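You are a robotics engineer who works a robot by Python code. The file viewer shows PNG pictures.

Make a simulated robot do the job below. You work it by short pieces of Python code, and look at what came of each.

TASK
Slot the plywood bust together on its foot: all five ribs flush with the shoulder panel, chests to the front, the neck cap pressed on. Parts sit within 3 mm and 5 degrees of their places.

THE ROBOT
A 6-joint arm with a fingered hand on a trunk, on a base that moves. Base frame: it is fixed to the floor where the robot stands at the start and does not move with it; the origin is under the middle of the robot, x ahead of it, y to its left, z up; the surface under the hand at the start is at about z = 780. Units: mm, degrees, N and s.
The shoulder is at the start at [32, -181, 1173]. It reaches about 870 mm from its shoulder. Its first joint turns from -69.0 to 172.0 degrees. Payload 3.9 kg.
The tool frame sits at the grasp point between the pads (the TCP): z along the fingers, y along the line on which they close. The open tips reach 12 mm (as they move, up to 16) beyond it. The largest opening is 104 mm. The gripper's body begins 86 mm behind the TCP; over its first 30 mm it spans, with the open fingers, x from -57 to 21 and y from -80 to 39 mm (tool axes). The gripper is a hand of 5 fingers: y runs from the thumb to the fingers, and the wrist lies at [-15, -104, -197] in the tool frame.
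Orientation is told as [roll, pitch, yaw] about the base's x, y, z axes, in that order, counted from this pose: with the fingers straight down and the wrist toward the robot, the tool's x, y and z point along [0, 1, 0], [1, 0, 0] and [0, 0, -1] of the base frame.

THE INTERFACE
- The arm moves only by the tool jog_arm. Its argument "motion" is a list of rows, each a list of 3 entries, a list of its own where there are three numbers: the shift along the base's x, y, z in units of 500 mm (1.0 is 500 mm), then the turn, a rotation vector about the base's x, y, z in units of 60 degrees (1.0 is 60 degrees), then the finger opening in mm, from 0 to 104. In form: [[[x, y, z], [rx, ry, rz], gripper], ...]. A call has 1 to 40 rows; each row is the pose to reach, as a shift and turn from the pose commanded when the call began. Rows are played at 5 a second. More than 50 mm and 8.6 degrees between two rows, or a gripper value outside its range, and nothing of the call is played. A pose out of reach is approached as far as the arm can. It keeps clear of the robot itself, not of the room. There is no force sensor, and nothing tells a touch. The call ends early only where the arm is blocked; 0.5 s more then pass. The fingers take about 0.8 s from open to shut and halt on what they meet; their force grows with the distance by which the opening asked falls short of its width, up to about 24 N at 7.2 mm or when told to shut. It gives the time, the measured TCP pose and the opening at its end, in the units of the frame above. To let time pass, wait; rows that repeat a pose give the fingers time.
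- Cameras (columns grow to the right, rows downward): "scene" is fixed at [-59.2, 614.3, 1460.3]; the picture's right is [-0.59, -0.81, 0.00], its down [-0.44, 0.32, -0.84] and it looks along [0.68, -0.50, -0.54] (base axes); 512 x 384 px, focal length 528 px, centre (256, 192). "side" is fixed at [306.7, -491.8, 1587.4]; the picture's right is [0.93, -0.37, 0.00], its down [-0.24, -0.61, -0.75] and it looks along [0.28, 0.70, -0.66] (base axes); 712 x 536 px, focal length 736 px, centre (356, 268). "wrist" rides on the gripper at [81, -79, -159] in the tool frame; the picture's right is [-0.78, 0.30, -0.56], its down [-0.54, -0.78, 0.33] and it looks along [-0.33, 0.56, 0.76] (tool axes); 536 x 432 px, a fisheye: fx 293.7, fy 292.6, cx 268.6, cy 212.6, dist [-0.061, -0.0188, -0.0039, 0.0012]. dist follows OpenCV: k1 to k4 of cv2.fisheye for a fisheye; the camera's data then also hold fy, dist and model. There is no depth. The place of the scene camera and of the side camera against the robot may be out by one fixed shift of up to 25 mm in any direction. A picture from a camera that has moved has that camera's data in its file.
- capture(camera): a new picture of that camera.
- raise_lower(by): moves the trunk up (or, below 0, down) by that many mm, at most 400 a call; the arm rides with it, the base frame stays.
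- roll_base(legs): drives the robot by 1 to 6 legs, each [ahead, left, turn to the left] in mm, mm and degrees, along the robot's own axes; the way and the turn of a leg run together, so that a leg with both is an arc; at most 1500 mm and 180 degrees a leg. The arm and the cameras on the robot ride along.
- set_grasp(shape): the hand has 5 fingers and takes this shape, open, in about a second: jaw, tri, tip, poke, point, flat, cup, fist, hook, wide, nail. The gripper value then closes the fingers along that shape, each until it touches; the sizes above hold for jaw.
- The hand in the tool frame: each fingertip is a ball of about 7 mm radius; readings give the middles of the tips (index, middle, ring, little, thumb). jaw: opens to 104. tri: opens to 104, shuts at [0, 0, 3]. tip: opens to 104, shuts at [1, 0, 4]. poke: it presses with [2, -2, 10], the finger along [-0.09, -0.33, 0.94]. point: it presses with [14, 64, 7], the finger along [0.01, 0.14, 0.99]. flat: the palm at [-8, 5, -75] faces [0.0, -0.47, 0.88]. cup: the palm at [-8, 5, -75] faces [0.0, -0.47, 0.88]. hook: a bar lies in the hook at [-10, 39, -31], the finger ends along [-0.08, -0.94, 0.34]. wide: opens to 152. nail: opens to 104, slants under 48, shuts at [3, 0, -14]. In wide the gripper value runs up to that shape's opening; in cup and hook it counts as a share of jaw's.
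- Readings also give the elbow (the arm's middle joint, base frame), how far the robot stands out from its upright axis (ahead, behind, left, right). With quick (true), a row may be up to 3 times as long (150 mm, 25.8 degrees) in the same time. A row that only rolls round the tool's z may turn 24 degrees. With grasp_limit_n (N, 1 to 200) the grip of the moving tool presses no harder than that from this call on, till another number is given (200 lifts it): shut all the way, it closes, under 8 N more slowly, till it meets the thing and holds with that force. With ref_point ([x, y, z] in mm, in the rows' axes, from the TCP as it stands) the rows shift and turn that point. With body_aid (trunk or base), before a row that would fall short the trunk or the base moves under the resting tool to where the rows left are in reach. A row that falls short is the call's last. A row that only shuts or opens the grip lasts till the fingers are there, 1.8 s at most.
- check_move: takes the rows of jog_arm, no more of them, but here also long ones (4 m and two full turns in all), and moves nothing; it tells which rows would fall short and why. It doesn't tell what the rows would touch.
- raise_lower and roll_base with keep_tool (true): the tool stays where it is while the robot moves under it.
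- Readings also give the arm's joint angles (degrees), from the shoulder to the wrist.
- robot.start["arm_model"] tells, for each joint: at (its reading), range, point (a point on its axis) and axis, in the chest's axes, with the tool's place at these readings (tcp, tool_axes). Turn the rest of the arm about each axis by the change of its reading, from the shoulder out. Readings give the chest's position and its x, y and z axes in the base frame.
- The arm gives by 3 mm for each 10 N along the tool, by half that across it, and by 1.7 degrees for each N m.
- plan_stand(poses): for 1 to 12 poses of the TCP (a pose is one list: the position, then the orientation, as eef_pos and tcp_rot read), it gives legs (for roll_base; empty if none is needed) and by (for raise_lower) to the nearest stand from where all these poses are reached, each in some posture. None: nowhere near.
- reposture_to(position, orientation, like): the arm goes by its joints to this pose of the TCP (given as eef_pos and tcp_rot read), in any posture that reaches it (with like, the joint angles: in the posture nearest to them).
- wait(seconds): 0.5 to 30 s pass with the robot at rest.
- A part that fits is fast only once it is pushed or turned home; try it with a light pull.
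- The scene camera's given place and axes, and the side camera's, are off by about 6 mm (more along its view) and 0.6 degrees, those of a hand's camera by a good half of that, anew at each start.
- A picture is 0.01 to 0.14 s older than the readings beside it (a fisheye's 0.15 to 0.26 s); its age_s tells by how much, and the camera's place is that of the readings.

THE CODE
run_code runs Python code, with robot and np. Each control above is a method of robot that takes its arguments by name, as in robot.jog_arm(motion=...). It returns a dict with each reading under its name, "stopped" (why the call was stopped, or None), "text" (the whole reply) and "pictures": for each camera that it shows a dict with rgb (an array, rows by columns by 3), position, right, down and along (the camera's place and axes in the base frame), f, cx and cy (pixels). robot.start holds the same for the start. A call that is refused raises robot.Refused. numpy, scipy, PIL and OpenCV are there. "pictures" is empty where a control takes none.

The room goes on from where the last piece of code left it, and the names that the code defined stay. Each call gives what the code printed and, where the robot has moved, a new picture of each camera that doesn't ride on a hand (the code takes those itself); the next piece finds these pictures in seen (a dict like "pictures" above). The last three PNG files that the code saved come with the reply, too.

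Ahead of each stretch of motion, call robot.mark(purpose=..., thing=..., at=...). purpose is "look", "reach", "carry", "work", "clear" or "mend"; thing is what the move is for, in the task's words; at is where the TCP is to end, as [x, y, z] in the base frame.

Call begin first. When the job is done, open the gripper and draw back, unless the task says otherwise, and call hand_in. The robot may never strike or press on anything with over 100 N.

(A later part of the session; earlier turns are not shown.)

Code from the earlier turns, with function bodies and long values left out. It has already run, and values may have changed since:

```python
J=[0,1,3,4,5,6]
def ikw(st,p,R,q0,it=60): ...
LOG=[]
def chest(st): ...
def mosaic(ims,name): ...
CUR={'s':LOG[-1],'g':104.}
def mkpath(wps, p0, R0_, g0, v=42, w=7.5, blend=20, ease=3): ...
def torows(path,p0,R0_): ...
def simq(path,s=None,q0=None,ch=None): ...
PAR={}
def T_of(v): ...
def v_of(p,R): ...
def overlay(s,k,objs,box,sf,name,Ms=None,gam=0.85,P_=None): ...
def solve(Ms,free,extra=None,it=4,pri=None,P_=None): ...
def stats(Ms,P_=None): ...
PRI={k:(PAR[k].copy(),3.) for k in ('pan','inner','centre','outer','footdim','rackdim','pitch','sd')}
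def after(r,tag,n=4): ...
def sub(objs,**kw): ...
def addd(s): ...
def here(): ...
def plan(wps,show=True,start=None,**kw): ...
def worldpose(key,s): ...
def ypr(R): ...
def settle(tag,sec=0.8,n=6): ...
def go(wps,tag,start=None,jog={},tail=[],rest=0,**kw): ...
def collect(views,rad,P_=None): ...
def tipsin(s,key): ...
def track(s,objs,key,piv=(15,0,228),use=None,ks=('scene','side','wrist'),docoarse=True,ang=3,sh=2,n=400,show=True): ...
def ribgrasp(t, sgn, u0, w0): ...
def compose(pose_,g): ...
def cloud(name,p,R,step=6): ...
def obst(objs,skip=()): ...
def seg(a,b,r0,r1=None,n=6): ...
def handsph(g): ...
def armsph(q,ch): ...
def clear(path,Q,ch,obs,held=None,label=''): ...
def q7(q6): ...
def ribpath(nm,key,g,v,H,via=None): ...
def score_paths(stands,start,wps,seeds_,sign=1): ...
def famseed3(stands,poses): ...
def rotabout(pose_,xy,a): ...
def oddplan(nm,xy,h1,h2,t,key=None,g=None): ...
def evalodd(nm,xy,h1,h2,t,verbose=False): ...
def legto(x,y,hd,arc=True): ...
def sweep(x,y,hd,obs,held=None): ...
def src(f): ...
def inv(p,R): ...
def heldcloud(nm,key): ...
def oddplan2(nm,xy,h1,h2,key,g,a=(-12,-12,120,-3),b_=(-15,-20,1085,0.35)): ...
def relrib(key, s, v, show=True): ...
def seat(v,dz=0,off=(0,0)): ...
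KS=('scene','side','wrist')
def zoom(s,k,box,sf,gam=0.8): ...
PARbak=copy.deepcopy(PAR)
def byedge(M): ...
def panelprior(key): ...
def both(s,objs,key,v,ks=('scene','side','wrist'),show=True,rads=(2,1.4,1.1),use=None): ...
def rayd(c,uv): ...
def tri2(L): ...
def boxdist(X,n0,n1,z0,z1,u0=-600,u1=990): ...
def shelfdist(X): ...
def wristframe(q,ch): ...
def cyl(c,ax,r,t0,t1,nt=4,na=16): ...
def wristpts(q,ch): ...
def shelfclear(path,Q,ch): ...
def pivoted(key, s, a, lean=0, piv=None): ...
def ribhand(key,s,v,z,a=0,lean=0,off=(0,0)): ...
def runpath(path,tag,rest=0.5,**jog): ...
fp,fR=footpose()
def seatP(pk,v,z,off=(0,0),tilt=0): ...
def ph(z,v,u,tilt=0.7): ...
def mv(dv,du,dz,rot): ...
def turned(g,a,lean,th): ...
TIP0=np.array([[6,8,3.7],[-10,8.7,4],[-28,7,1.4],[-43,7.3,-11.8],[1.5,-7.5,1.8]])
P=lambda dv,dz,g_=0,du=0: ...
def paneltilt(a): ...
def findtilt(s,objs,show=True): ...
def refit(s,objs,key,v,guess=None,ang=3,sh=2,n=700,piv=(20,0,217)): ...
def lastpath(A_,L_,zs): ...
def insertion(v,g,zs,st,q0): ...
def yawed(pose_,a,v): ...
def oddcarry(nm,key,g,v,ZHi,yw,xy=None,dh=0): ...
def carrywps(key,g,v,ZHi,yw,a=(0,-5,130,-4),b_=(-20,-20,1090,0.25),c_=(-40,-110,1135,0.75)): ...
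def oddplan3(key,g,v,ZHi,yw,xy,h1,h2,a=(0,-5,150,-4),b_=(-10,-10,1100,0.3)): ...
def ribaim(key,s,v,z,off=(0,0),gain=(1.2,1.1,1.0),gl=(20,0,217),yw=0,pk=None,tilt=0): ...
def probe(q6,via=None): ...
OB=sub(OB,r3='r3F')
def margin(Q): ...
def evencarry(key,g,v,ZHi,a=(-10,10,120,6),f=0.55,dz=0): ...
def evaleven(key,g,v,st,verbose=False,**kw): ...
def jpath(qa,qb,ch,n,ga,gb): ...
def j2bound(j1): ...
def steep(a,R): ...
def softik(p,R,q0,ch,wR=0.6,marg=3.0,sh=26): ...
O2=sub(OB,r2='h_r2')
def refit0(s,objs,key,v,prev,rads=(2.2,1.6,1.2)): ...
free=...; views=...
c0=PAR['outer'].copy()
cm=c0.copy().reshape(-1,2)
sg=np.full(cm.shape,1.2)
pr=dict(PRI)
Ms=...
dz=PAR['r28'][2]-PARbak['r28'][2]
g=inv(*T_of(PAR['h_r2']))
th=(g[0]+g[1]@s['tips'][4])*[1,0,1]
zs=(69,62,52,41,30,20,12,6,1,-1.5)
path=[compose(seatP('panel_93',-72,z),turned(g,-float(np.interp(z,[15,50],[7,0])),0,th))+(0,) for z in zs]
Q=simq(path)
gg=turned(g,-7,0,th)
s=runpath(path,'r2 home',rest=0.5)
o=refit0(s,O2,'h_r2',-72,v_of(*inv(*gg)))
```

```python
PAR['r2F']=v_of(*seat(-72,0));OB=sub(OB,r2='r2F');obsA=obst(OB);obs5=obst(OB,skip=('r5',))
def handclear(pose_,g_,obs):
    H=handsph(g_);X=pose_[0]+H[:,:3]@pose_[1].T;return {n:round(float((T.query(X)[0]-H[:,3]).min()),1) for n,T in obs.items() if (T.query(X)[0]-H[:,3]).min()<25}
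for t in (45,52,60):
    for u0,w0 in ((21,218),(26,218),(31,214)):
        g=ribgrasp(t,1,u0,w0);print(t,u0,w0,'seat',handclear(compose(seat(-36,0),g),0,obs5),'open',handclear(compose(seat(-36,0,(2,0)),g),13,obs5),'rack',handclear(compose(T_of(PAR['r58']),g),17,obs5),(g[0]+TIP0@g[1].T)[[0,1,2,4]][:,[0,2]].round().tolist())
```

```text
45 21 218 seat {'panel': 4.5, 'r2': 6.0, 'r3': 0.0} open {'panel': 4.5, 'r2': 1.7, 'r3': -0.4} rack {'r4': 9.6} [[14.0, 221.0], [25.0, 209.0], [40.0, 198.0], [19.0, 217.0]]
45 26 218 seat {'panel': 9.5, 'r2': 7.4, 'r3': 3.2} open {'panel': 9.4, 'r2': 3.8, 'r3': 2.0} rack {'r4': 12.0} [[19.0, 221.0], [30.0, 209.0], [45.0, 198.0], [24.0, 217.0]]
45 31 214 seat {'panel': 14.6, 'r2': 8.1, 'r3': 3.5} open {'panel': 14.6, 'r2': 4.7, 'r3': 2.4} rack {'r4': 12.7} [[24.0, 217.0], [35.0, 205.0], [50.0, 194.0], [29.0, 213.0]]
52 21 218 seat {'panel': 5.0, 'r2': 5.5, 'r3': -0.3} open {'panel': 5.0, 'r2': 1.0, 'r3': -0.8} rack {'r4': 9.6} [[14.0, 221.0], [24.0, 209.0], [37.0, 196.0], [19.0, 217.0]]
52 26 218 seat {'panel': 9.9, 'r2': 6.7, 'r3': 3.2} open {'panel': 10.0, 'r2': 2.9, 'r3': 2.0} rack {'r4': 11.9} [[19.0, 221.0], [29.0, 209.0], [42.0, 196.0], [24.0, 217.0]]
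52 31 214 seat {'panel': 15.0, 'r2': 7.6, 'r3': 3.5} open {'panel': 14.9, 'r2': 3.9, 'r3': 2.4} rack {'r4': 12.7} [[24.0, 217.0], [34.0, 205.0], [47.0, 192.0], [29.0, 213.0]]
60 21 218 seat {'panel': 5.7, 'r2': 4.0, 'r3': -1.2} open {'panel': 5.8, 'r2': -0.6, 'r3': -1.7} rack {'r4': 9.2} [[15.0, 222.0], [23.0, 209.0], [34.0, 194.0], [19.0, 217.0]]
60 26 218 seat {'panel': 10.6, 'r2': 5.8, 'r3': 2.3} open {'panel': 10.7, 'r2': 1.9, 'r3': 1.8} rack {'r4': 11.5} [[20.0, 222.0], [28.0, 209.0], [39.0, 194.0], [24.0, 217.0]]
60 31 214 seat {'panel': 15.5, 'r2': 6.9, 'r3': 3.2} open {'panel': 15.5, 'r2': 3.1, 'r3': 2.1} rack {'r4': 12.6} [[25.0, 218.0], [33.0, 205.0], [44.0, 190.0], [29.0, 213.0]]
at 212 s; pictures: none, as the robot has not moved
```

```python
res=[]
for t in (50,57):
  g=ribgrasp(t,1,27,217);gp,gR=compose(T_of(PAR['r58']),g)
  for xy in ((-55,310),(-35,295),(-20,280),(-20,310),(-15,250)):
    for h1 in (10,16,22):
        ch=chest(xy+(h1,170));q,ok=ikw(ch,gp,gR,q7([25,40,60,95,-50,0]),100)
        if not ok: continue
        best=None
        for h2 in (38,43):
            wps,mid=oddplan3('r58',g,-36,258,0,xy,h1,h2,(0,0,150,-6),(0,0,1075,0.3))
            pa=mkpath(wps,gp,gR,0,v=45,w=8,blend=25,ease=1);Q=simq(pa,q0=q,ch=ch)
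            c2=chest(xy+(h2,170));Q2=simq([compose(seat(-36,z),g)+(0,) for z in (258,200,130,60,0)],q0=q7(Q[-1]),ch=c2)
            QQ=np.vstack([np.r_[q[J],1],Q,Q2]);res.append((round(margin(QQ),1),t,xy,h1,h2,np.abs(np.diff(Q[:,:6],axis=0)).max().round(),q[J].round(),Q[-1,:6].round(),Q2[-1,:6].round()))
for r_ in sorted(res,key=lambda x:-x[0])[:14]: print(r_)
print('same place:');[print(r_) for r_ in res if r_[2]==(-55,310)]
```

```text
(np.float64(8.9), 57, (-55, 310), 22, 38, np.float64(27.0), array([ 42.,  43.,  33.,  99., -58., -19.]), array([  53.,   -7.,   78.,  -81., -106.,  114.]), array([ 30.,  -7.,  66., -75., -96., 148.]))
(np.float64(5.8), 57, (-35, 295), 10, 43, np.float64(15.0), array([ 55.,  29.,  24.,  86., -60., -23.]), array([  51.,   -4.,   83.,  -83., -109.,  112.]), array([  27.,   -5.,   72.,  -74., -100.,  147.]))
(np.float64(5.8), 57, (-35, 295), 16, 43, np.float64(19.0), array([ 39.,  37.,  45.,  92., -56., -11.]), array([  51.,   -4.,   83.,  -83., -109.,  112.]), array([  27.,   -5.,   72.,  -74., -100.,  147.]))
(np.float64(5.5), 57, (-20, 310), 10, 43, np.float64(16.0), array([ 46.,  31.,  39.,  87., -60., -15.]), array([  49.,   -4.,   89.,  -84., -109.,  108.]), array([  23.,   -5.,   78.,  -75., -101.,  145.]))
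(np.float64(5.4), 57, (-20, 280), 10, 43, np.float64(15.0), array([ 41.,  29.,  49.,  84., -57.,  -8.]), array([  51.,   -7.,   83.,  -86., -110.,  112.]), array([  27.,   -7.,   72.,  -77., -101.,  148.]))
(np.float64(5.4), 57, (-20, 280), 16, 43, np.float64(18.0), array([ 31.,  37.,  58.,  91., -53.,  -4.]), array([  51.,   -7.,   83.,  -86., -110.,  112.]), array([  27.,   -7.,   72.,  -77., -101.,  148.]))
(np.float64(4.3), 50, (-55, 310), 16, 38, np.float64(17.0), array([ 50.,  35.,  33.,  83., -58., -17.]), array([  57.,   -6.,   75.,  -78., -111.,  109.]), array([ 32.,  -6.,  67., -71., -99., 142.]))
(np.float64(4.3), 50, (-55, 310), 22, 38, np.float64(22.0), array([ 36.,  44.,  47.,  91., -54., -10.]), array([  57.,   -6.,   75.,  -78., -111.,  109.]), array([ 32.,  -6.,  67., -71., -99., 142.]))
(np.float64(3.9), 57, (-35, 295), 10, 38, np.float64(15.0), array([ 55.,  29.,  24.,  86., -60., -23.]), array([  53.,  -10.,   79.,  -85., -106.,  114.]), array([ 29., -10.,  67., -78., -97., 148.]))
(np.float64(3.9), 57, (-35, 295), 16, 38, np.float64(19.0), array([ 39.,  37.,  45.,  92., -56., -11.]), array([  53.,  -10.,   79.,  -85., -106.,  114.]), array([ 29., -10.,  67., -78., -97., 148.]))
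(np.float64(3.9), 57, (-35, 295), 22, 38, np.float64(31.0), array([ 28.,  46.,  54., 101., -51.,  -8.]), array([  53.,  -10.,   79.,  -85., -106.,  114.]), array([ 29., -10.,  67., -78., -97., 148.]))
(np.float64(3.7), 57, (-15, 250), 10, 43, np.float64(14.0), array([ 37.,  26.,  57.,  80., -55.,  -2.]), array([  53.,  -10.,   78.,  -87., -110.,  115.]), array([  30.,  -10.,   66.,  -79., -102.,  151.]))
(np.float64(3.7), 57, (-15, 250), 16, 43, np.float64(16.0), array([ 28.,  35.,  65.,  86., -50.,   2.]), array([  53.,  -10.,   78.,  -87., -110.,  115.]), array([  30.,  -10.,   66.,  -79., -102.,  151.]))
(np.float64(3.7), 57, (-15, 250), 22, 43, np.float64(25.0), array([ 18.,  44.,  71.,  95., -43.,   4.]), array([  53.,  -10.,   78.,  -87., -110.,  115.]), array([  30.,  -10.,   66.,  -79., -102.,  151.]))
same place:
(np.float64(4.3), 50, (-55, 310), 16, 38, np.float64(17.0), array([ 50.,  35.,  33.,  83., -58., -17.]), array([  57.,   -6.,   75.,  -78., -111.,  109.]), array([ 32.,  -6.,  67., -71., -99., 142.]))
(np.float64(1.6), 50, (-55, 310), 16, 43, np.float64(17.0), array([ 50.,  35.,  33.,  83., -58., -17.]), array([  55.,    1.,   80.,  -76., -113.,  107.]), array([  30.,   -1.,   72.,  -67., -103.,  141.]))
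(np.float64(4.3), 50, (-55, 310), 22, 38, np.float64(22.0), array([ 36.,  44.,  47.,  91., -54., -10.]), array([  57.,   -6.,   75.,  -78., -111.,  109.]), array([ 32.,  -6.,  67., -71., -99., 142.]))
(-99, 50, (-55, 310), 22, 43, np.float64(23.0), array([ 36.,  44.,  47.,  91., -54., -10.]), array([  55.,    1.,   80.,  -76., -113.,  107.]), array([  30.,   -1.,   72.,  -67., -103.,  141.]))
(np.float64(8.9), 57, (-55, 310), 22, 38, np.float64(27.0), array([ 42.,  43.,  33.,  99., -58., -19.]), array([  53.,   -7.,   78.,  -81., -106.,  114.]), array([ 30.,  -7.,  66., -75., -96., 148.]))
(-99, 57, (-55, 310), 22, 43, np.float64(42.0), array([ 42.,  43.,  33.,  99., -58., -19.]), array([-25., 147., 130.,  98., -51., 172.]), array([-60., 147., 122.,  76., -62., 172.]))
at 212 s; pictures: none, as the robot has not moved
```

```python
g5=ribgrasp(53,1,27,217);gp,gR=compose(T_of(PAR['r58']),g5)
s=CUR['s'];hp,hR=here()
wps=[(hp+fR@[0,-18,20],steep(3,hR),19),(hp+fR@[12,-36,62],steep(12,hR),20)]
path=[(hp,hR,17)]+mkpath(wps,hp,hR,17,v=30,w=6,blend=8,ease=2);Q=simq(path);print(len(path),Q[-1].round(),margin(Q))
pa2=mkpath(wps,hp,hR,17,v=6,w=1.5,blend=8,ease=1);clear(pa2,simq(pa2),s['ch'],obsA)
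robot.mark(purpose='clear',thing='right outer rib',at=wps[-1][0].round().tolist())
s=runpath(path,'r2 released',rest=0)
sweep(s['base'][0],s['base'][1],19,obsA)
```

```text
5 [  0.  39. 131.  24. -70. -48.   1.] 2.1615207413224007
 {'hand-r2': (2.1, 0), 'hand-panel': (10.5, 0), 'hand-r3': (25.6, 0), 'hand-r1': (60.8, 0)}
r2 released 95 t 214.6 stopped None | hand [ 538.65  315.53 1098.53] [-51.86   7.08  89.63] | read [ 538.6  316.2 1099.5] [-52.    6.9  89.6] gap 18.2 q [ -0.5  38.9 131.7  23.7 -69.5 -46.9] base [-55.0, 310.3, 37.5] chest z 1344.7
[ 504.  131. 1103.] [-52.   7.  71.] ["{'hand-r2': (52.1, 0), 'hand-r3': (57.9, 0), 'hand-panel': (60.5, 0)}", "{'hand-r2': (52.5, 0), 'hand-panel': (64.8, 0)}", "{'hand-r2': (61.4, 0), 'hand-panel': (67.9, 0)}", '{}', '{}', '{}', '{}', '{}', '{}']
at 215 s; pictures: scene, side
```

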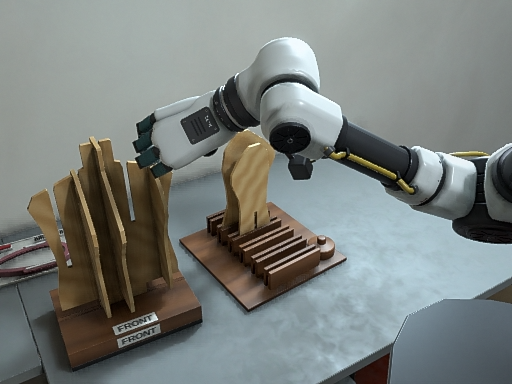

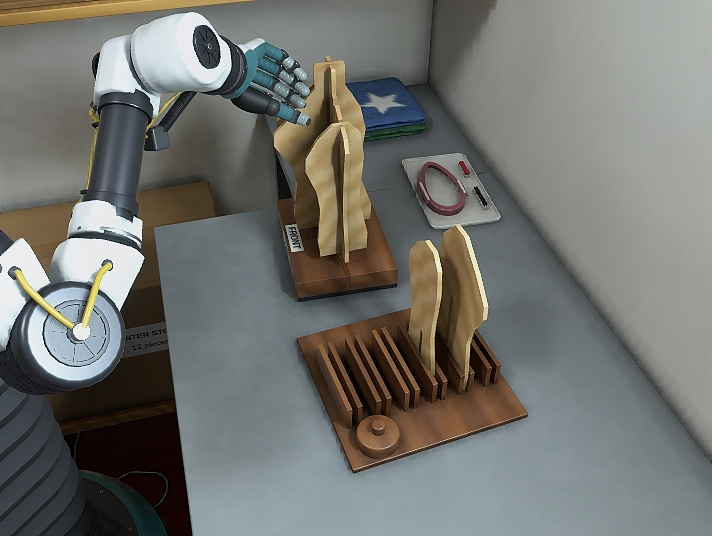

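```python
robot.mark(purpose='reach',thing='right inner rib',at=gp.round().tolist())
r=robot.roll_base(legs=[[0,0,19-s['base'][2]]]);s=after(r,'turned to rack',4);addd(s)
pre=gp-gR@np.array([0,0,1.])*42; pre[0]=gp[0]-1
hp,hR=here();qa=np.array(s['q']);w3=(pre+[-14,-14,26],gR,20);qb,ok=ikw(s['ch'],*w3[:2],q7([35,45,50,95,-55,-10]),100);print(ok,qb[J].round())
wps=jpath(qa,qb,s['ch'],6,20,20)+[w3,(pre,gR,19),(gp+[-0.3,0,0],gR,18)]
path,rows=plan(wps,v=42,w=8,blend=12,ease=3);Q=simq(path);print(Q.round().astype(int).T);print(np.array([p for p,_,_ in path]).round().astype(int).T)
pa2=mkpath(wps,hp,hR,CUR['g'],v=12,w=2.5,blend=12,ease=1);clear(pa2,simq(pa2),s['ch'],obsA)
wps5,mid=oddplan3('r58',g5,-36,258,0,tuple(s['base'][:2]),s['base'][2],38,(0,0,150,-6),(0,0,1075,0.3))
pa=mkpath(wps5,gp,gR,0,v=40,w=7.5,blend=25,ease=4);Q3=simq(pa,q0=q7(Q[-1]));print(Q3.round().astype(int).T,margin(Q3))
print(robot.check_move(motion=torows(path+pa[1::2],hp,hR))['text'][:300])
```

```text
turned to rack 96 t 216.2 stopped None | hand [ 510.31  132.72 1098.84] [-52.07   7.04  71.5 ] | read [ 510.8  131.5 1099.9] [-51.9   6.9  71.6] gap 18.2 q [ -0.5  38.7 131.7  23.6 -69.5 -47.1] base [-54.1, 312.5, 19.3] chest z 1345.0
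True [ 36.  48.  50.  95. -60.  -6.]
rows 20 ik ok True margin [ 67.  62.  15.  70.  46. 126.] max step 13.0 end [ 41.  40.  41.  90. -57. -13.]
[[  1   2   5   7  10  12  14  17  19  21  24  26  28  30  32  34  36  44  42  41]
 [ 39  40  40  41  42  42  43  43  44  45  45  46  46  47  47  48  48  44  41  40]
 [129 126 120 114 109 103  99  93  88  84  79  74  70  65  60  56  51  38  40  41]
 [ 26  29  34  39  44  48  53  57  62  66  70  74  78  82  86  90  94  92  91  90]
 [-69 -69 -68 -67 -67 -66 -65 -65 -64 -63 -63 -62 -62 -61 -61 -60 -60 -60 -58 -57]
 [-46 -44 -41 -38 -35 -33 -30 -28 -25 -23 -20 -18 -16 -14 -12  -9  -7 -14 -14 -13]
 [  1   1   1   1   1   1   1   1   1   1   1   1   1   1   1   1   1   1   1   1]]
[[ 516  525  539  551  562  573  582  590  598  606  613  621  628  636  643  651  658  673  674  675]
 [ 130  126  119  112  104   97   91   85   79   73   67   61   55   49   41   34   26   40   61   71]
 [1093 1080 1061 1047 1035 1024 1018 1013 1010 1011 1011 1015 1020 1026 1034 1043 1051 1027 1011 1003]]
 {'hand-r4': (-0.7, 29), 'hand-r5': (3.5, 54)}
[[  40   38   36   34   34   35   32   26   23   24   27   31   35   38   41   43   45   47   49   51   53   54   55]
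 [  41   42   44   47   49   51   53   56   58   55   48   38   28   19   12    6    1   -2   -4   -6   -6   -7   -7]
 [  44   50   57   66   72   77   86   97  106  112  116  117  117  115  112  108  103   98   93   87   82   79   77]
 [  90   89   87   84   81   78   72   60   48   36   25   12   -2  -16  -29  -40  -51  -60  -67  -73  -77  -79  -80]
 [ -57  -57  -57  -56  -56  -58  -56  -53  -56  -65  -76  -85  -92  -95  -95  -95  -95  -97  -99 -102 -105 -107 -109]
 [ -11   -5    2   11   20   27   40   59   76   87   90   88   85   83   82   84   87   92   97  102  107  109  111]
 [   1    1    1    1    1    1    1    1    1    1    1    1    1    1    1    1    1    1    1    1    1    1    1]] 6.3307237427252545
would fall short: row 31 (row 31: joint 5 at its end (1 is at the shoulder); short by 5.0 mm and 169.0 degrees; another posture of the arm reaches the last pose; with body_aid the robot looks for a place from which the rows are in reach)
fingertips at the last pose, as now bent (base frame): [[562.0
at 216 s; pictures: scene, side
```

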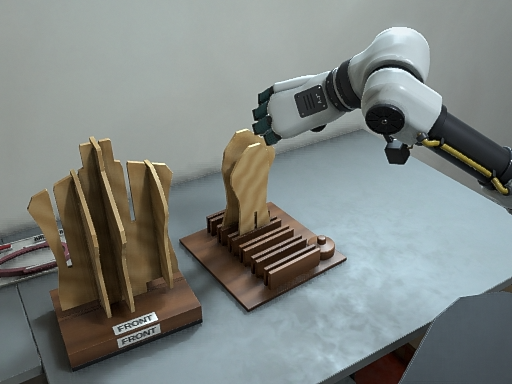

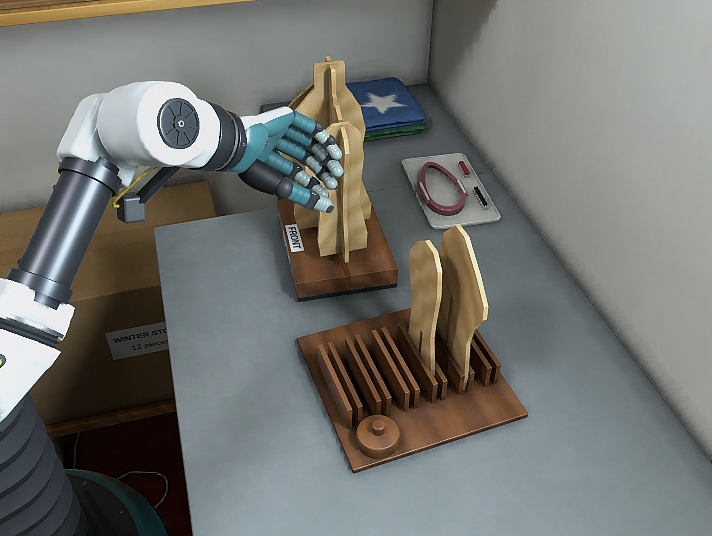

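```python
jp=jpath(qa,qb,s['ch'],6,20,20);n=len(jp)
wps=[(hp+(w3[0]-hp)*f+[0,-12*np.sin(np.pi*f),10*np.sin(np.pi*f)],R_,g_) for f,(p_,R_,g_) in zip(np.linspace(0,1,n+2)[1:-1],jp)]+[w3,(pre,gR,19),(gp+[-0.3,0,0],gR,18)]
path,rows=plan(wps,v=42,w=8,blend=12,ease=3);Q=simq(path);print(margin(Q))
pa2=mkpath(wps,hp,hR,CUR['g'],v=12,w=2.5,blend=12,ease=1);Q2=simq(pa2);clear(pa2,Q2,s['ch'],obsA);clear(pa2[:-8],Q2[:-8],s['ch'],obsA)
s=go(wps,'r5 at grasp',v=42,w=8,blend=12,ease=3)
print(tipsin(s,'r58').round(1),gp-here()[0])
overlay(s,'wrist',OB,(100,100,450,432),3,'a.png');
```

```text
rows 20 ik ok True margin [ 67.  63.  14.  70.  46. 127.] max step 13.0 end [ 41.  40.  41.  90. -57. -13.]
2.8069033541035346
 {'hand-r5': (3.5, 54), 'hand-r4': (11.3, 54)}
 {'hand-r5': (50.8, 46), 'hand-r4': (60.8, 34)}
rows 20 ik ok True margin [ 67.  63.  14.  70.  46. 127.] max step 13.0 end [ 41.  40.  41.  90. -57. -13.]
r5 at grasp 97 t 220.7 stopped None | hand [ 678.27   70.47 1000.64] [52.97 -7.19 -0.52] | read [676.4  72.2 999.9] [53.  -7.  -0.7] gap 16.9 q [ 39.4  40.6  43.9  90.4 -56.3 -11.8] base [-54.1, 312.4, 19.4] chest z 1344.7
[[ 20.3  18.7 217.8]
 [ 29.7  19.8 204.5]
 [ 44.2  21.3 193.9]
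 [ 61.1  22.9 190.8]
 [ 24.7 -14.7 210.4]] [-2.94 -0.33  2.95]
at 221 s; pictures: scene, side, a.png
```

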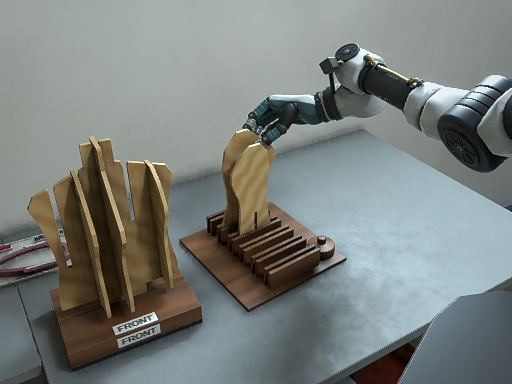

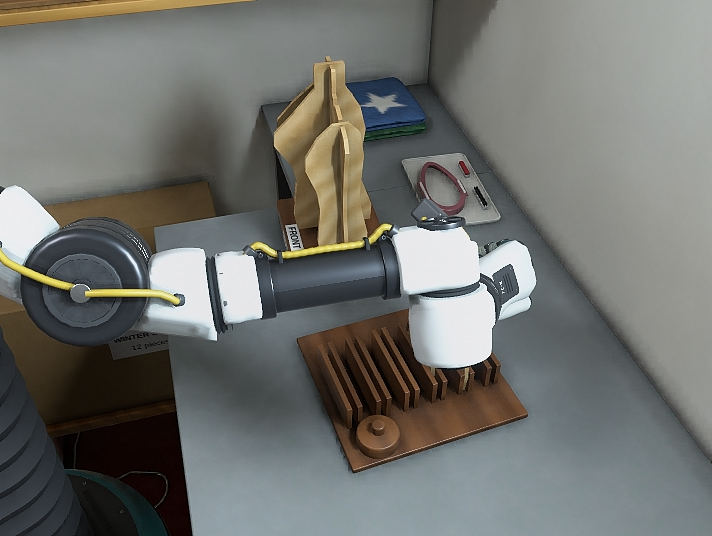

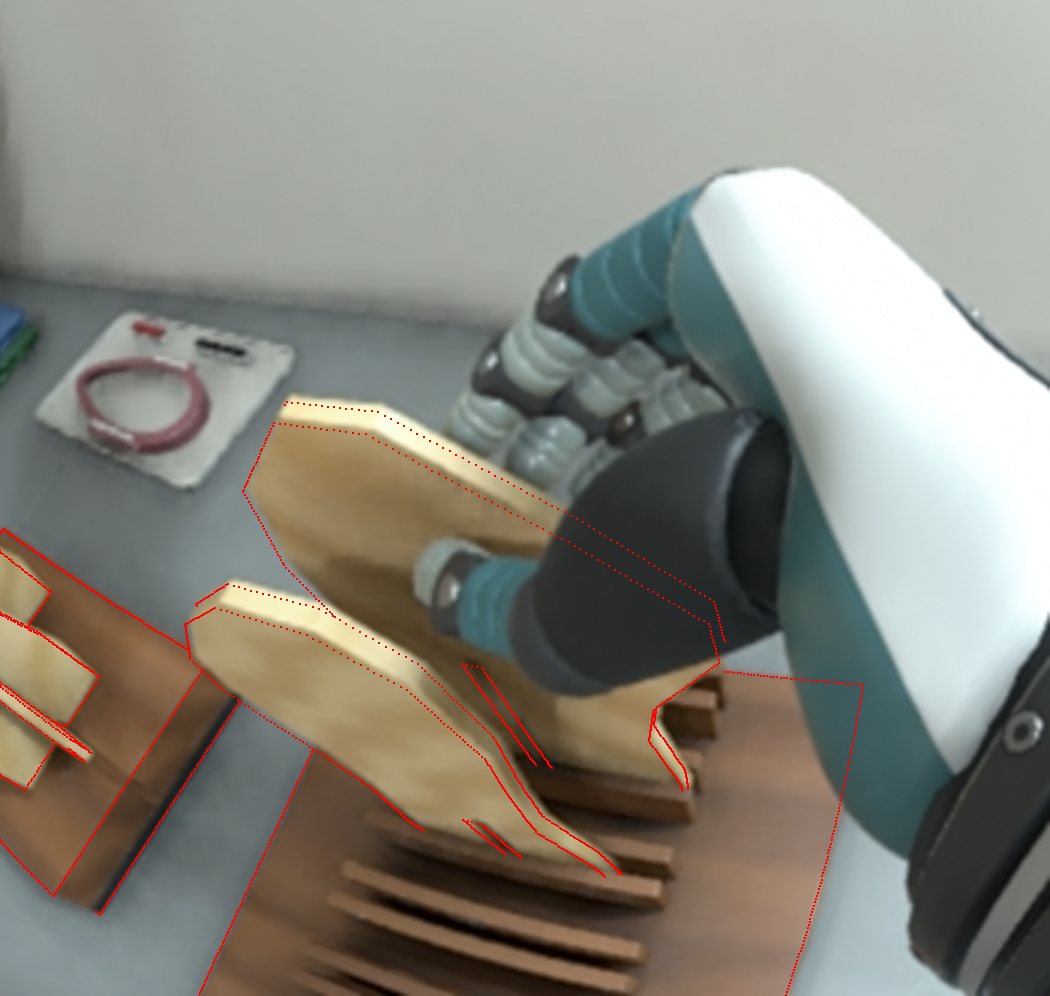

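```python
# the ribs stand 2.2 mm higher in the rack than first fitted: shorten the inner outline accordingly
v_=PAR['inner'].reshape(-1,2).copy();v_[1:-1,1]-=np.clip(v_[1:-1,1]/110,0.4,1)*1.8;PAR['inner']=v_.ravel();PAR['r58'][2]+=1.8
hp,hR=here();tp=gp+[0,0,0.5]
g5=inv(*[x for x in (gR.T@(T_of(PAR['r58'])[0]-tp),gR.T@T_of(PAR['r58'])[1])]);PAR['h_r5']=v_of(*inv(*g5));b=s['base']
wps,mid=oddplan3('r58',g5,-36,262,0,tuple(b[:2]),b[2],38.3,(0,0,150,-6),(0,0,1078,0.3))
path=[(tp,gR,15),(tp,gR,12),(tp,gR,0)]+mkpath(wps,tp,gR,0,v=40,w=7.5,blend=25,ease=4)
Q=simq(path);print(len(path),margin(Q),shelfclear(path,Q,s['ch']).min(0))
pa2=mkpath(wps,tp,gR,0,v=12,w=2.5,blend=25,ease=1);clear(pa2[4:],simq(pa2)[4:],s['ch'],obs5,cloud('r5',*T_of(PAR['h_r5'])))
print(robot.check_move(motion=torows(path,hp,hR))['text'][:200])
```

```text
26 6.1015038148507585 [256.67 231.04]
 {'part-r4': (14.3, 16), 'hand-r4': (48.4, 0), 'part-rack': (61.5, 0)}
every row is in reach
fingertips at the last pose, as now bent (base frame): [[557.0, 135.0, 1327.0], [547.0, 139.0, 1314.0], [534.0, 143.0, 1303.0], [517.0, 150.0, 1299.0], [568.0, 166.0, 1319.0]]
at 221 s; pictures: scene, side
```

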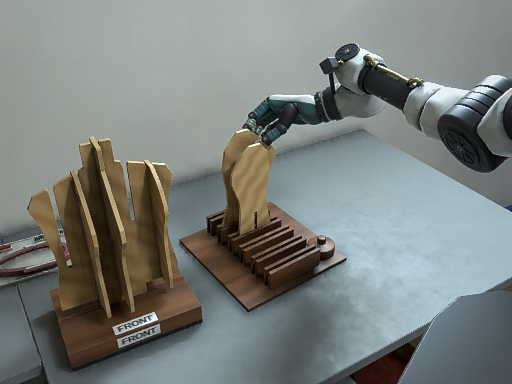

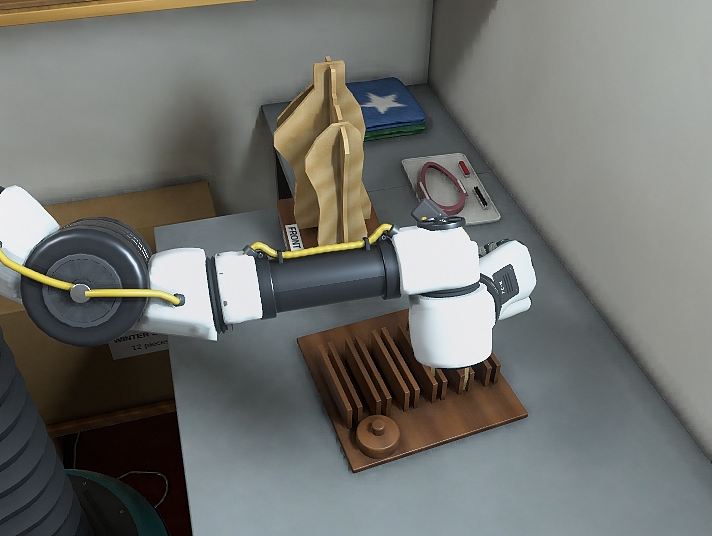

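```python
wps,mid=oddplan3('r58',g5,-36,262,0,tuple(b[:2]),b[2],38.3,(0,0,190,-8),(10,0,1088,0.35))
path=[(tp,gR,15),(tp,gR,12),(tp,gR,0)]+mkpath(wps,tp,gR,0,v=40,w=7.5,blend=25,ease=4)
Q=simq(path);print(len(path),margin(Q),np.abs(np.diff(Q[:,:6],axis=0)).max())
pa2=mkpath(wps,tp,gR,0,v=12,w=2.5,blend=25,ease=1);clear(pa2[4:],simq(pa2)[4:],s['ch'],obs5,cloud('r5',*T_of(PAR['h_r5'])))
if margin(Q)>3:
    robot.mark(purpose='carry',thing='right inner rib',at=compose(seat(-36,0),g5)[0].round().tolist())
    s=runpath(path,'r5 lifted',rest=0.6)
    O5=sub(OB,r5='h_r5');G5=(25,0,216)
    track(s,O5,'h_r5',piv=G5,ang=8,sh=2,n=3000);p,R=worldpose('h_r5',s);print(PAR['h_r5'],p,ypr(R),mid[0],ypr(mid[1]));print(tipsin(s,'h_r5').round(1).tolist())
    mosaic([overlay(s,'wrist',O5,(130,150,430,432),2.5,None),overlay(s,'side',O5,(250,0,480,280),2.5,None)],'a.png')
    for hd in (36,37,38): print(hd,relrib.__name__,(fR.T@(rotabout((p,R),s['base'][:2],hd-s['base'][2])[0]-seat(-36,0)[0])).round(1))
    sweep(b[0],b[1],37,obst(O5),cloud('r5',*T_of(PAR['h_r5'])))
```

```text
27 6.101503003859619 15.999609643060808
 {'part-r4': (30.4, 13), 'hand-r4': (47.9, 0), 'part-rack': (60.9, 0)}
r5 lifted 98 t 228.6 stopped None | hand [ 558.62  150.73 1321.54] [  52.8    -7.44 -117.4 ] | read [ 557.9  152.6 1322. ] [  52.9   -7.4 -117.6] gap 2.1 q [  55.3   -6.8   79.2  -81.1 -109.4  108.7] base [-54.1, 312.4, 19.4] chest z 1345.0
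coarse [-1.35 -5.69  1.3  -0.84 -1.5   1.77] 283.0
98 scene r5 n70 0.34; 98 side r5 n180 0.25; 98 wrist r5 n131 0.13
[-172.83  -28.9   138.41   -5.45  121.11    7.41] [ 565.    148.9  1098.47] [  0.02  -5.74 150.82] [ 586.27  139.84 1103.7 ] [  0.     0.   153.17]
[[21.6, 7.4, 225.1], [30.3, 8.4, 210.9], [42.1, 9.3, 198.8], [60.6, 8.9, 193.1], [24.6, -8.2, 218.8]]
36 relrib [ 26.8 -18.1 256.8]
37 relrib [ 15.8 -20.1 256.8]
38 relrib [  4.9 -22.4 256.8]
[ 570.  347. 1327.] [  53.   -7. -100.] ['{}', '{}', '{}', '{}', "{'part-panel': (65.2, 0)}", "{'part-panel': (49.8, 0), 'part-r2': (57.1, 0)}", "{'part-panel': (40.4, 0), 'part-r2': (40.5, 0)}", "{'part-r2': (31.7, 0), 'part-panel': (31.9, 0), 'part-r3': (68.0, 0)}", "{'part-panel': (23.3, 0), 'part-r2': (33.9, 0), 'part-r3': (44.5, 0)}"]
at 229 s; pictures: scene, side, a.png
```

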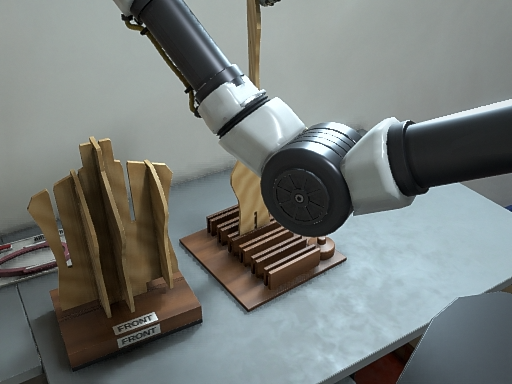

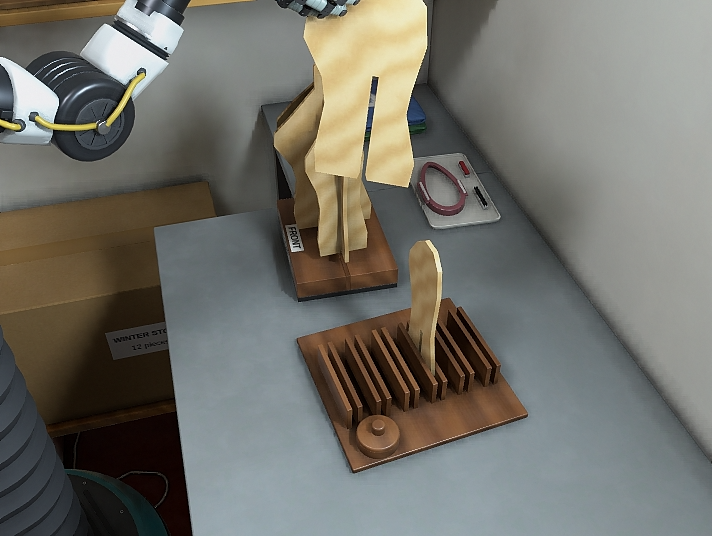

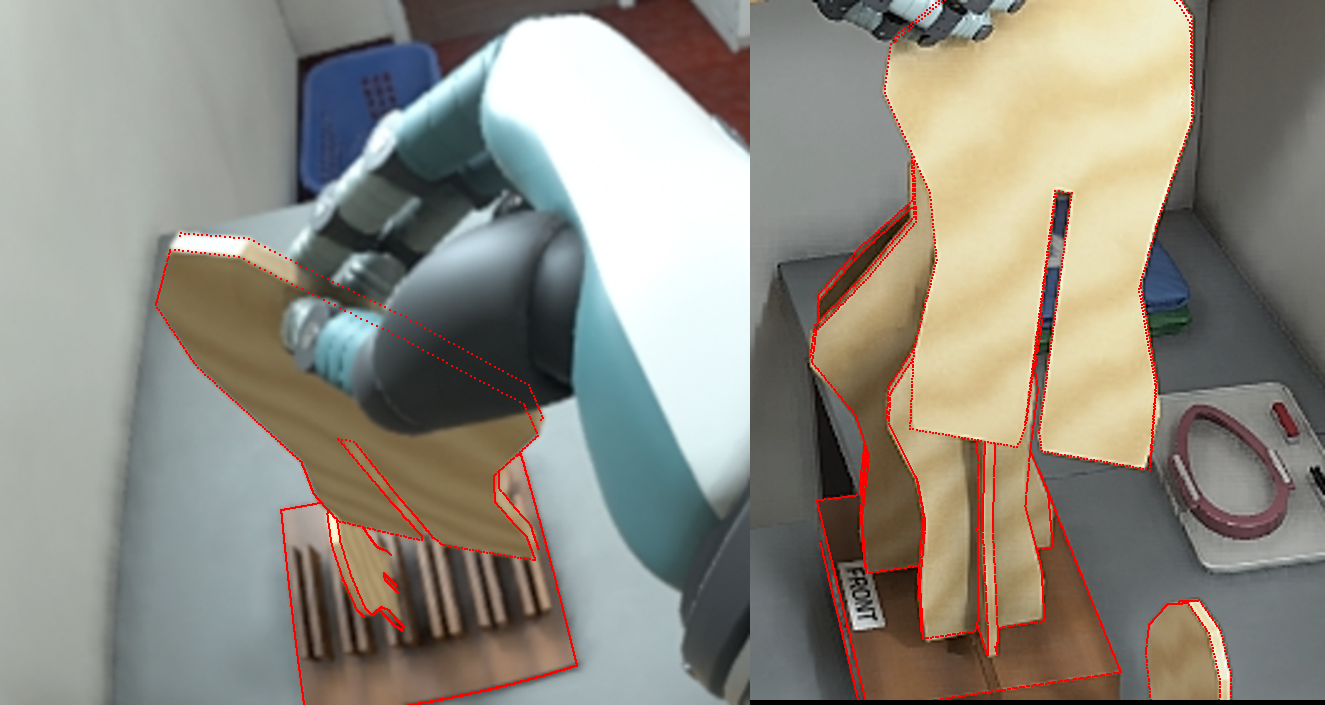

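```python
r=robot.roll_base(legs=[[0,0,37.4-s['base'][2]]]);print(r['stopped'])
s=settle('r5 over bust',0.6)
o=refit(s,O5,'h_r5',-36,None,ang=3,sh=2,n=800,piv=G5)
mosaic([overlay(s,'wrist',o,(180,230,400,432),3,None,gam=0.6),overlay(s,'side',o,(250,0,400,150),4,None)],'a.png')
g=inv(*T_of(PAR['h_r5']));P_=[compose(seat(-36,z),g)+(0,) for z in (248,200,130,60,0)];Q=simq(P_);print(Q.round().astype(int).tolist(),margin(Q),shelfclear(P_,Q,s['ch']).min(0));clear(P_,Q,s['ch'],obs5)
print(robot.check_move(motion=torows(P_,*here()))['text'][:200])
```

```text
None
r5 over bust 99 t 230.7 stopped None | hand [ 578.88  345.53 1322.55] [ 52.85  -7.41 -99.62] | read [ 576.4  347.4 1323.7] [ 52.9  -7.3 -99.7] gap 2.7 q [  55.3   -6.8   79.2  -81.2 -109.4  108.6] base [-49.8, 312.5, 37.1] chest z 1344.5
99 in panel frame: bottom [ 13.1 -21.3 257.6] w130 [ 14.5  -8.  386.9] w220 [ 15.4   1.2 476.4] rot [-5.91  0.38 -4.14] | panel tilt [ 0.08 -0.02  0.12]
in hand [-173.03  -29.5   137.83   -6.4   120.91    7.14] tips [[21.3, 7.5, 225.0], [31.5, 7.8, 211.2], [40.9, 8.2, 198.4], [60.3, 9.7, 193.0], [24.6, -8.0, 218.7]]
[[50, -9, 82, -82, -102, 113, 1], [44, -9, 83, -81, -100, 118, 1], [37, -9, 81, -80, -98, 127, 1], [31, -8, 77, -79, -95, 137, 1], [27, -8, 70, -78, -92, 146, 1]] 5.79834983335581 [42.4 82.5]
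 {'hand-r2': (6.0, 4), 'hand-r3': (6.7, 4), 'hand-panel': (12.1, 4), 'hand-r1': (34.5, 4)}
every row is in reach
fingertips at the last pose, as now bent (base frame): [[584.0, 354.0, 1067.0], [574.0, 354.0, 1054.0], [564.0, 356.0, 1040.0], [546.0, 357.0, 1035.0], [582.0, 370.0, 1061.0]]
at 231 s; pictures: scene, side, a.png
```

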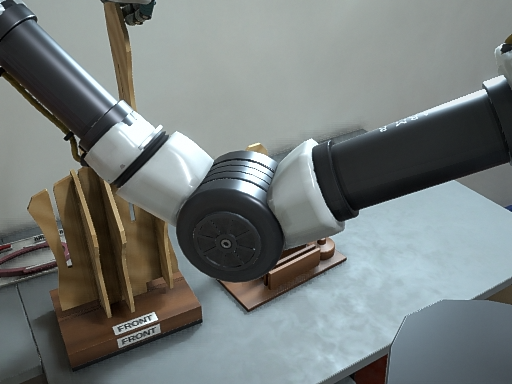

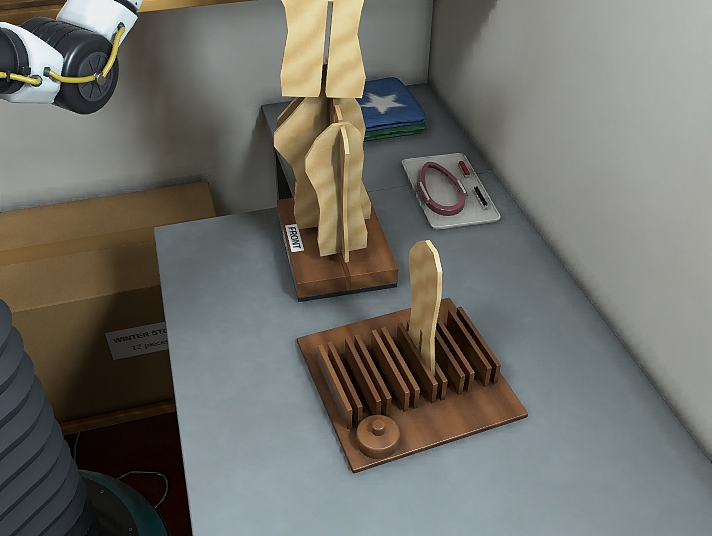

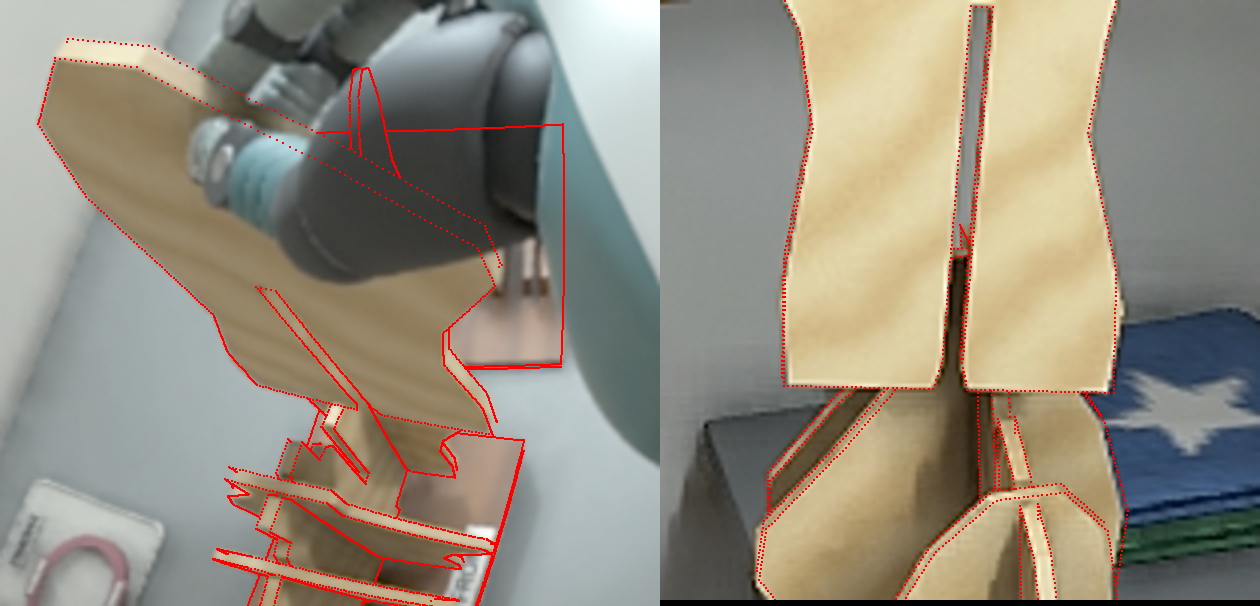

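```python
pk='panel_%d'%s['i']
a=ribaim('h_r5',s,-36,248,gl=G5,gain=(1.1,1.14,1.0),pk=pk)
s=go([a],'r5 above slot',v=7,w=2,ease=2,rest=0.9)
o=refit(s,O5,'h_r5',-36,None,ang=2.5,sh=2,n=600,piv=G5)
mosaic([overlay(s,'wrist',o,(230,290,380,432),4.2,None,gam=0.6),overlay(s,'side',o,(280,40,380,130),6.5,None)],'a.png')
```

```text
rows 5 ik ok True margin [115.  14.  61.  81.   7.  59.] max step 2.0 end [  50.   -9.   83.  -83. -101.  113.]
r5 above slot 100 t 233.0 stopped None | hand [ 578.11  359.68 1310.45] [ 59.62  -7.93 -96.49] | read [ 576.9  360.2 1311.2] [ 59.5  -7.9 -96.6] gap 1.9 q [  49.5   -9.4   83.3  -83.7 -101.4  112.8] base [-49.8, 312.5, 37.1] chest z 1344.5
100 in panel frame: bottom [  1.8   0.  247.9] w130 [  1.1   0.1 377.9] w220 [  0.7   0.1 467.9] rot [-0.01 -0.29 -1.07] | panel tilt [ 0.09 -0.    0.14]
in hand [-174.89  -28.7   135.71   -7.24  120.08    6.46] tips [[21.5, 7.4, 225.1], [31.5, 7.8, 211.1], [40.6, 8.4, 198.2], [60.0, 10.2, 192.5], [24.9, -8.0, 218.8]]
at 233 s; pictures: scene, side, a.png
```

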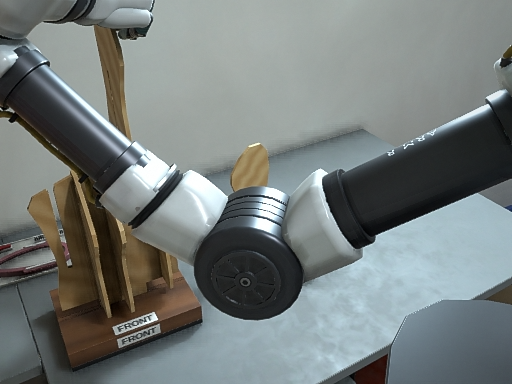

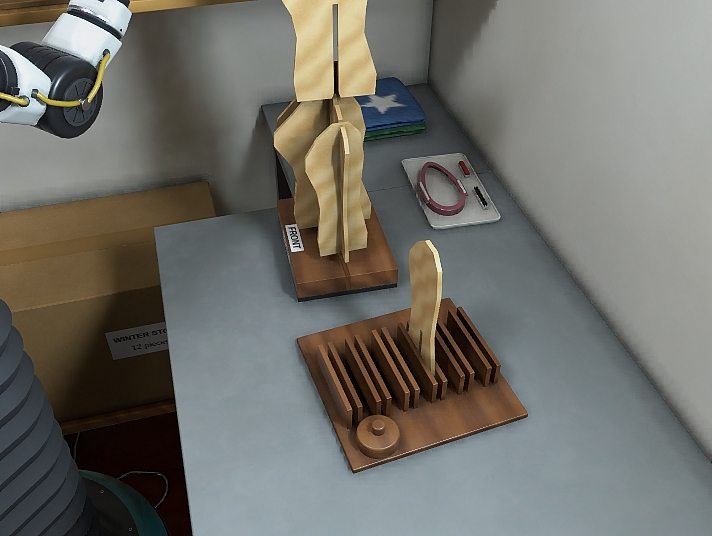

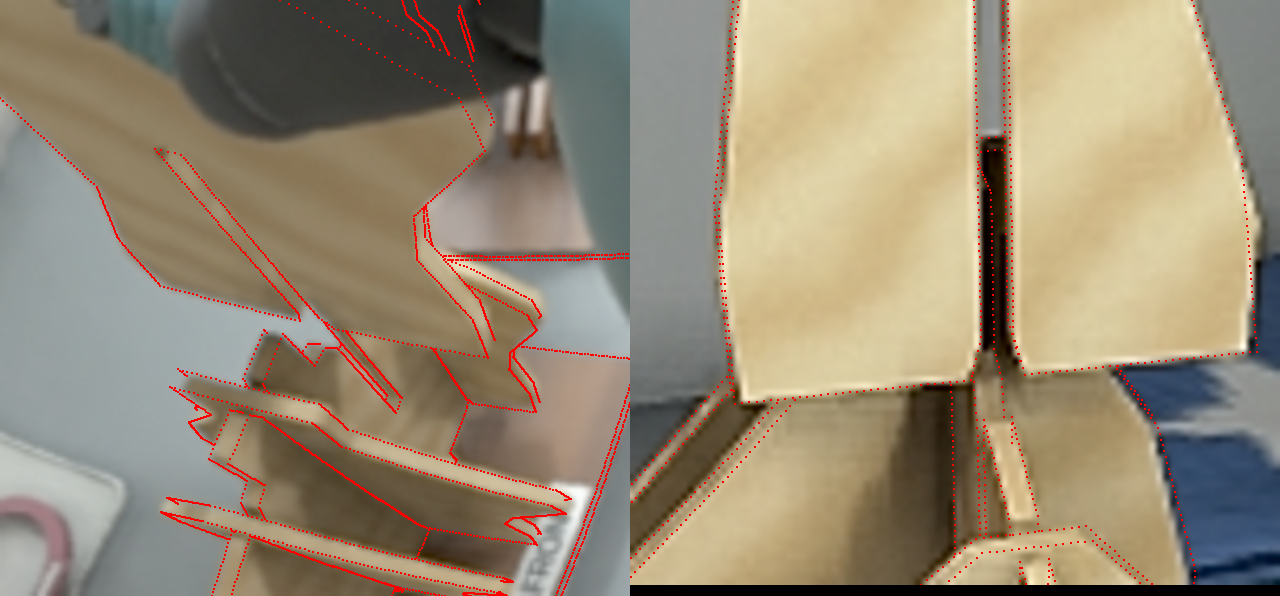

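```python
pk='panel_%d'%s['i'];kw=dict(gl=G5,gain=(0.8,1,0.9),pk=pk)
zs=(246,242,236,227,214,199,184,169,155,144,138,135.5)
path=[ribaim('h_r5',s,-36,z,tilt=float(np.interp(z,[135,246],[0.35,0.1])),off=(-0.5,3.8*float(np.interp(z,[135,246],[0.35,0.1]))),**kw) for z in zs]
s=runpath(path,'r5 at 135',rest=0.5)
o=refit0(s,O5,'h_r5',-36,'h_r5100',rads=(3,2.2,1.6,1.2))
mosaic([overlay(s,'wrist',o,(190,260,380,432),3.5,None,gam=0.6),overlay(s,'side',o,(270,10,400,180),3.6,None)],'a.png')
```

```text
r5 at 135 101 t 237.0 stopped None | hand [ 579.51  360.56 1199.24] [ 59.79  -7.59 -95.43] | read [ 577.9  361.3 1198.9] [ 59.8  -7.5 -95.6] gap 2.5 q [ 36.1  -9.7  83.  -81.4 -96.7 126.3] base [-49.8, 312.5, 37.1] chest z 1344.5
101 in panel frame: bottom [ -2.8  -0.5 136.3] w130 [ -1.7  -0.3 266.3] w220 [ -1.   -0.1 356.3] rot [-0.1   0.47  0.27] | panel tilt [ 0.08 -0.03  0.08]
101 scene r5 n59 0.24; 101 side r5 n83 0.21; 101 wrist r5 n127 0.18
in hand [-174.98  -30.13  134.74   -7.18  119.83    6.96] tips [[21.6, 7.5, 224.8], [29.8, 9.5, 211.6], [40.6, 8.4, 197.9], [59.9, 10.2, 192.1], [24.9, -8.0, 218.4]]
at 237 s; pictures: scene, side, a.png
```

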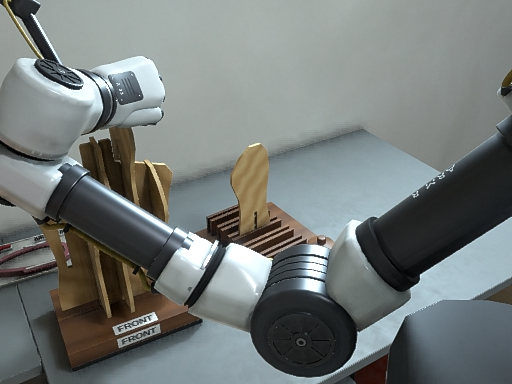

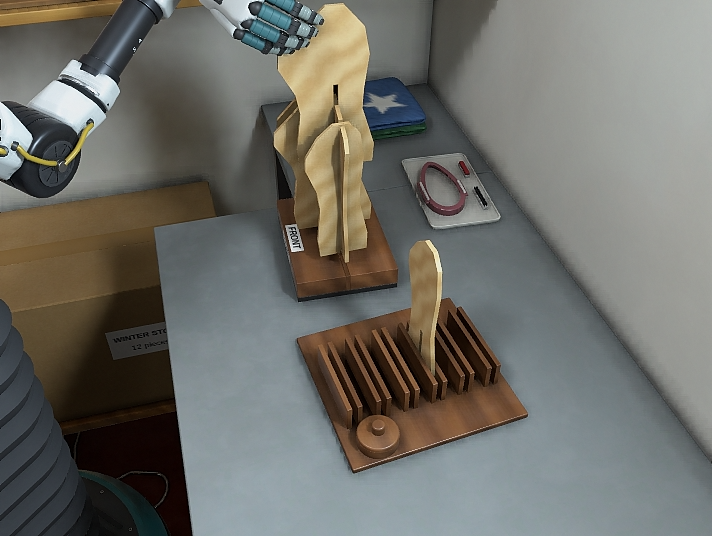

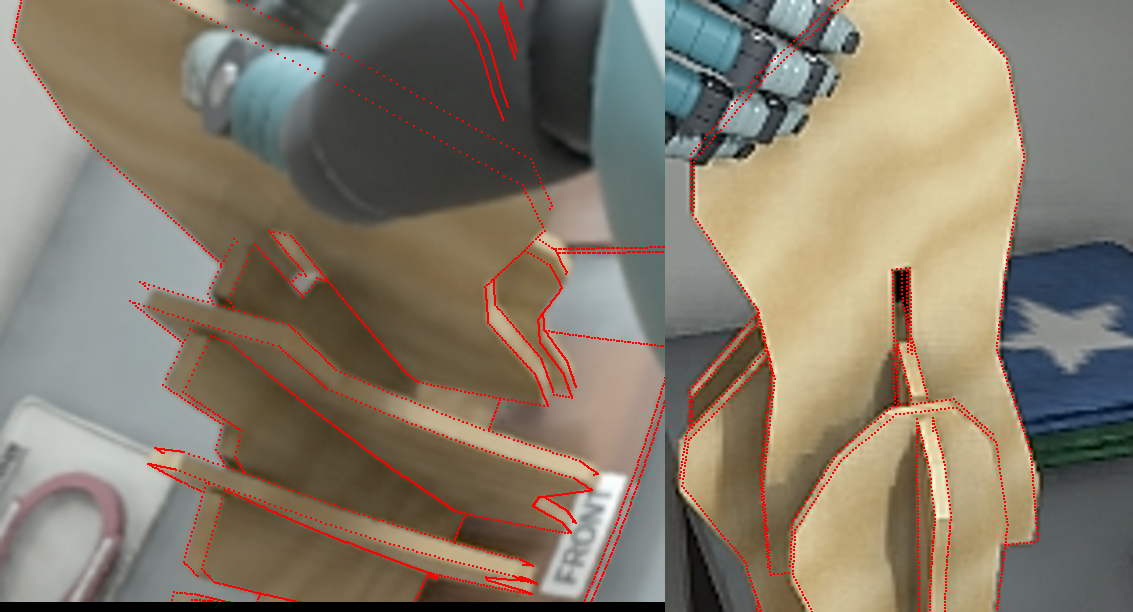

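```python
hp,hR=here();pp,pR=T_of(PAR['panel_%d'%s['i']])
path=[(hp+pR@[dv,0,dz],hR,0) for dv,dz in ((0,-3),(0,-8),(0.2,-14),(0.5,-20),(0.6,-25),(0.8,-30),(1.2,-35))]
s=runpath(path,'r5 at 101',rest=0.5)
o=refit0(s,O5,'h_r5',-36,'h_r5101',rads=(3,2.2,1.6,1.2))
mosaic([overlay(s,'wrist',o,(170,230,380,432),3,None,gam=0.6),overlay(s,'side',o,(270,20,400,200),3.4,None)],'a.png')
```

```text
r5 at 101 102 t 239.2 stopped None | hand [ 577.46  359.44 1164.72] [ 59.82  -7.55 -95.45] | read [ 577.4  360.6 1165.7] [ 59.8  -7.5 -95.6] gap 2.0 q [ 32.7  -9.5  81.5 -80.8 -95.3 130.9] base [-49.8, 312.5, 37.1] chest z 1344.5
102 in panel frame: bottom [ -1.2  -0.2 102.3] w130 [ -0.5  -0.4 232.3] w220 [  0.   -0.5 322.3] rot [ 0.07  0.31 -0.4 ] | panel tilt [0.14 0.06 0.1 ]
102 scene r5 n55 0.26; 102 side r5 n66 0.23; 102 wrist r5 n111 0.14
in hand [-174.48  -29.42  135.28   -7.79  119.94    6.46] tips [[21.8, 7.7, 225.1], [29.6, 8.2, 210.9], [40.7, 8.6, 197.7], [60.0, 10.6, 192.0], [26.2, -8.4, 218.4]]
at 239 s; pictures: scene, side, a.png
```

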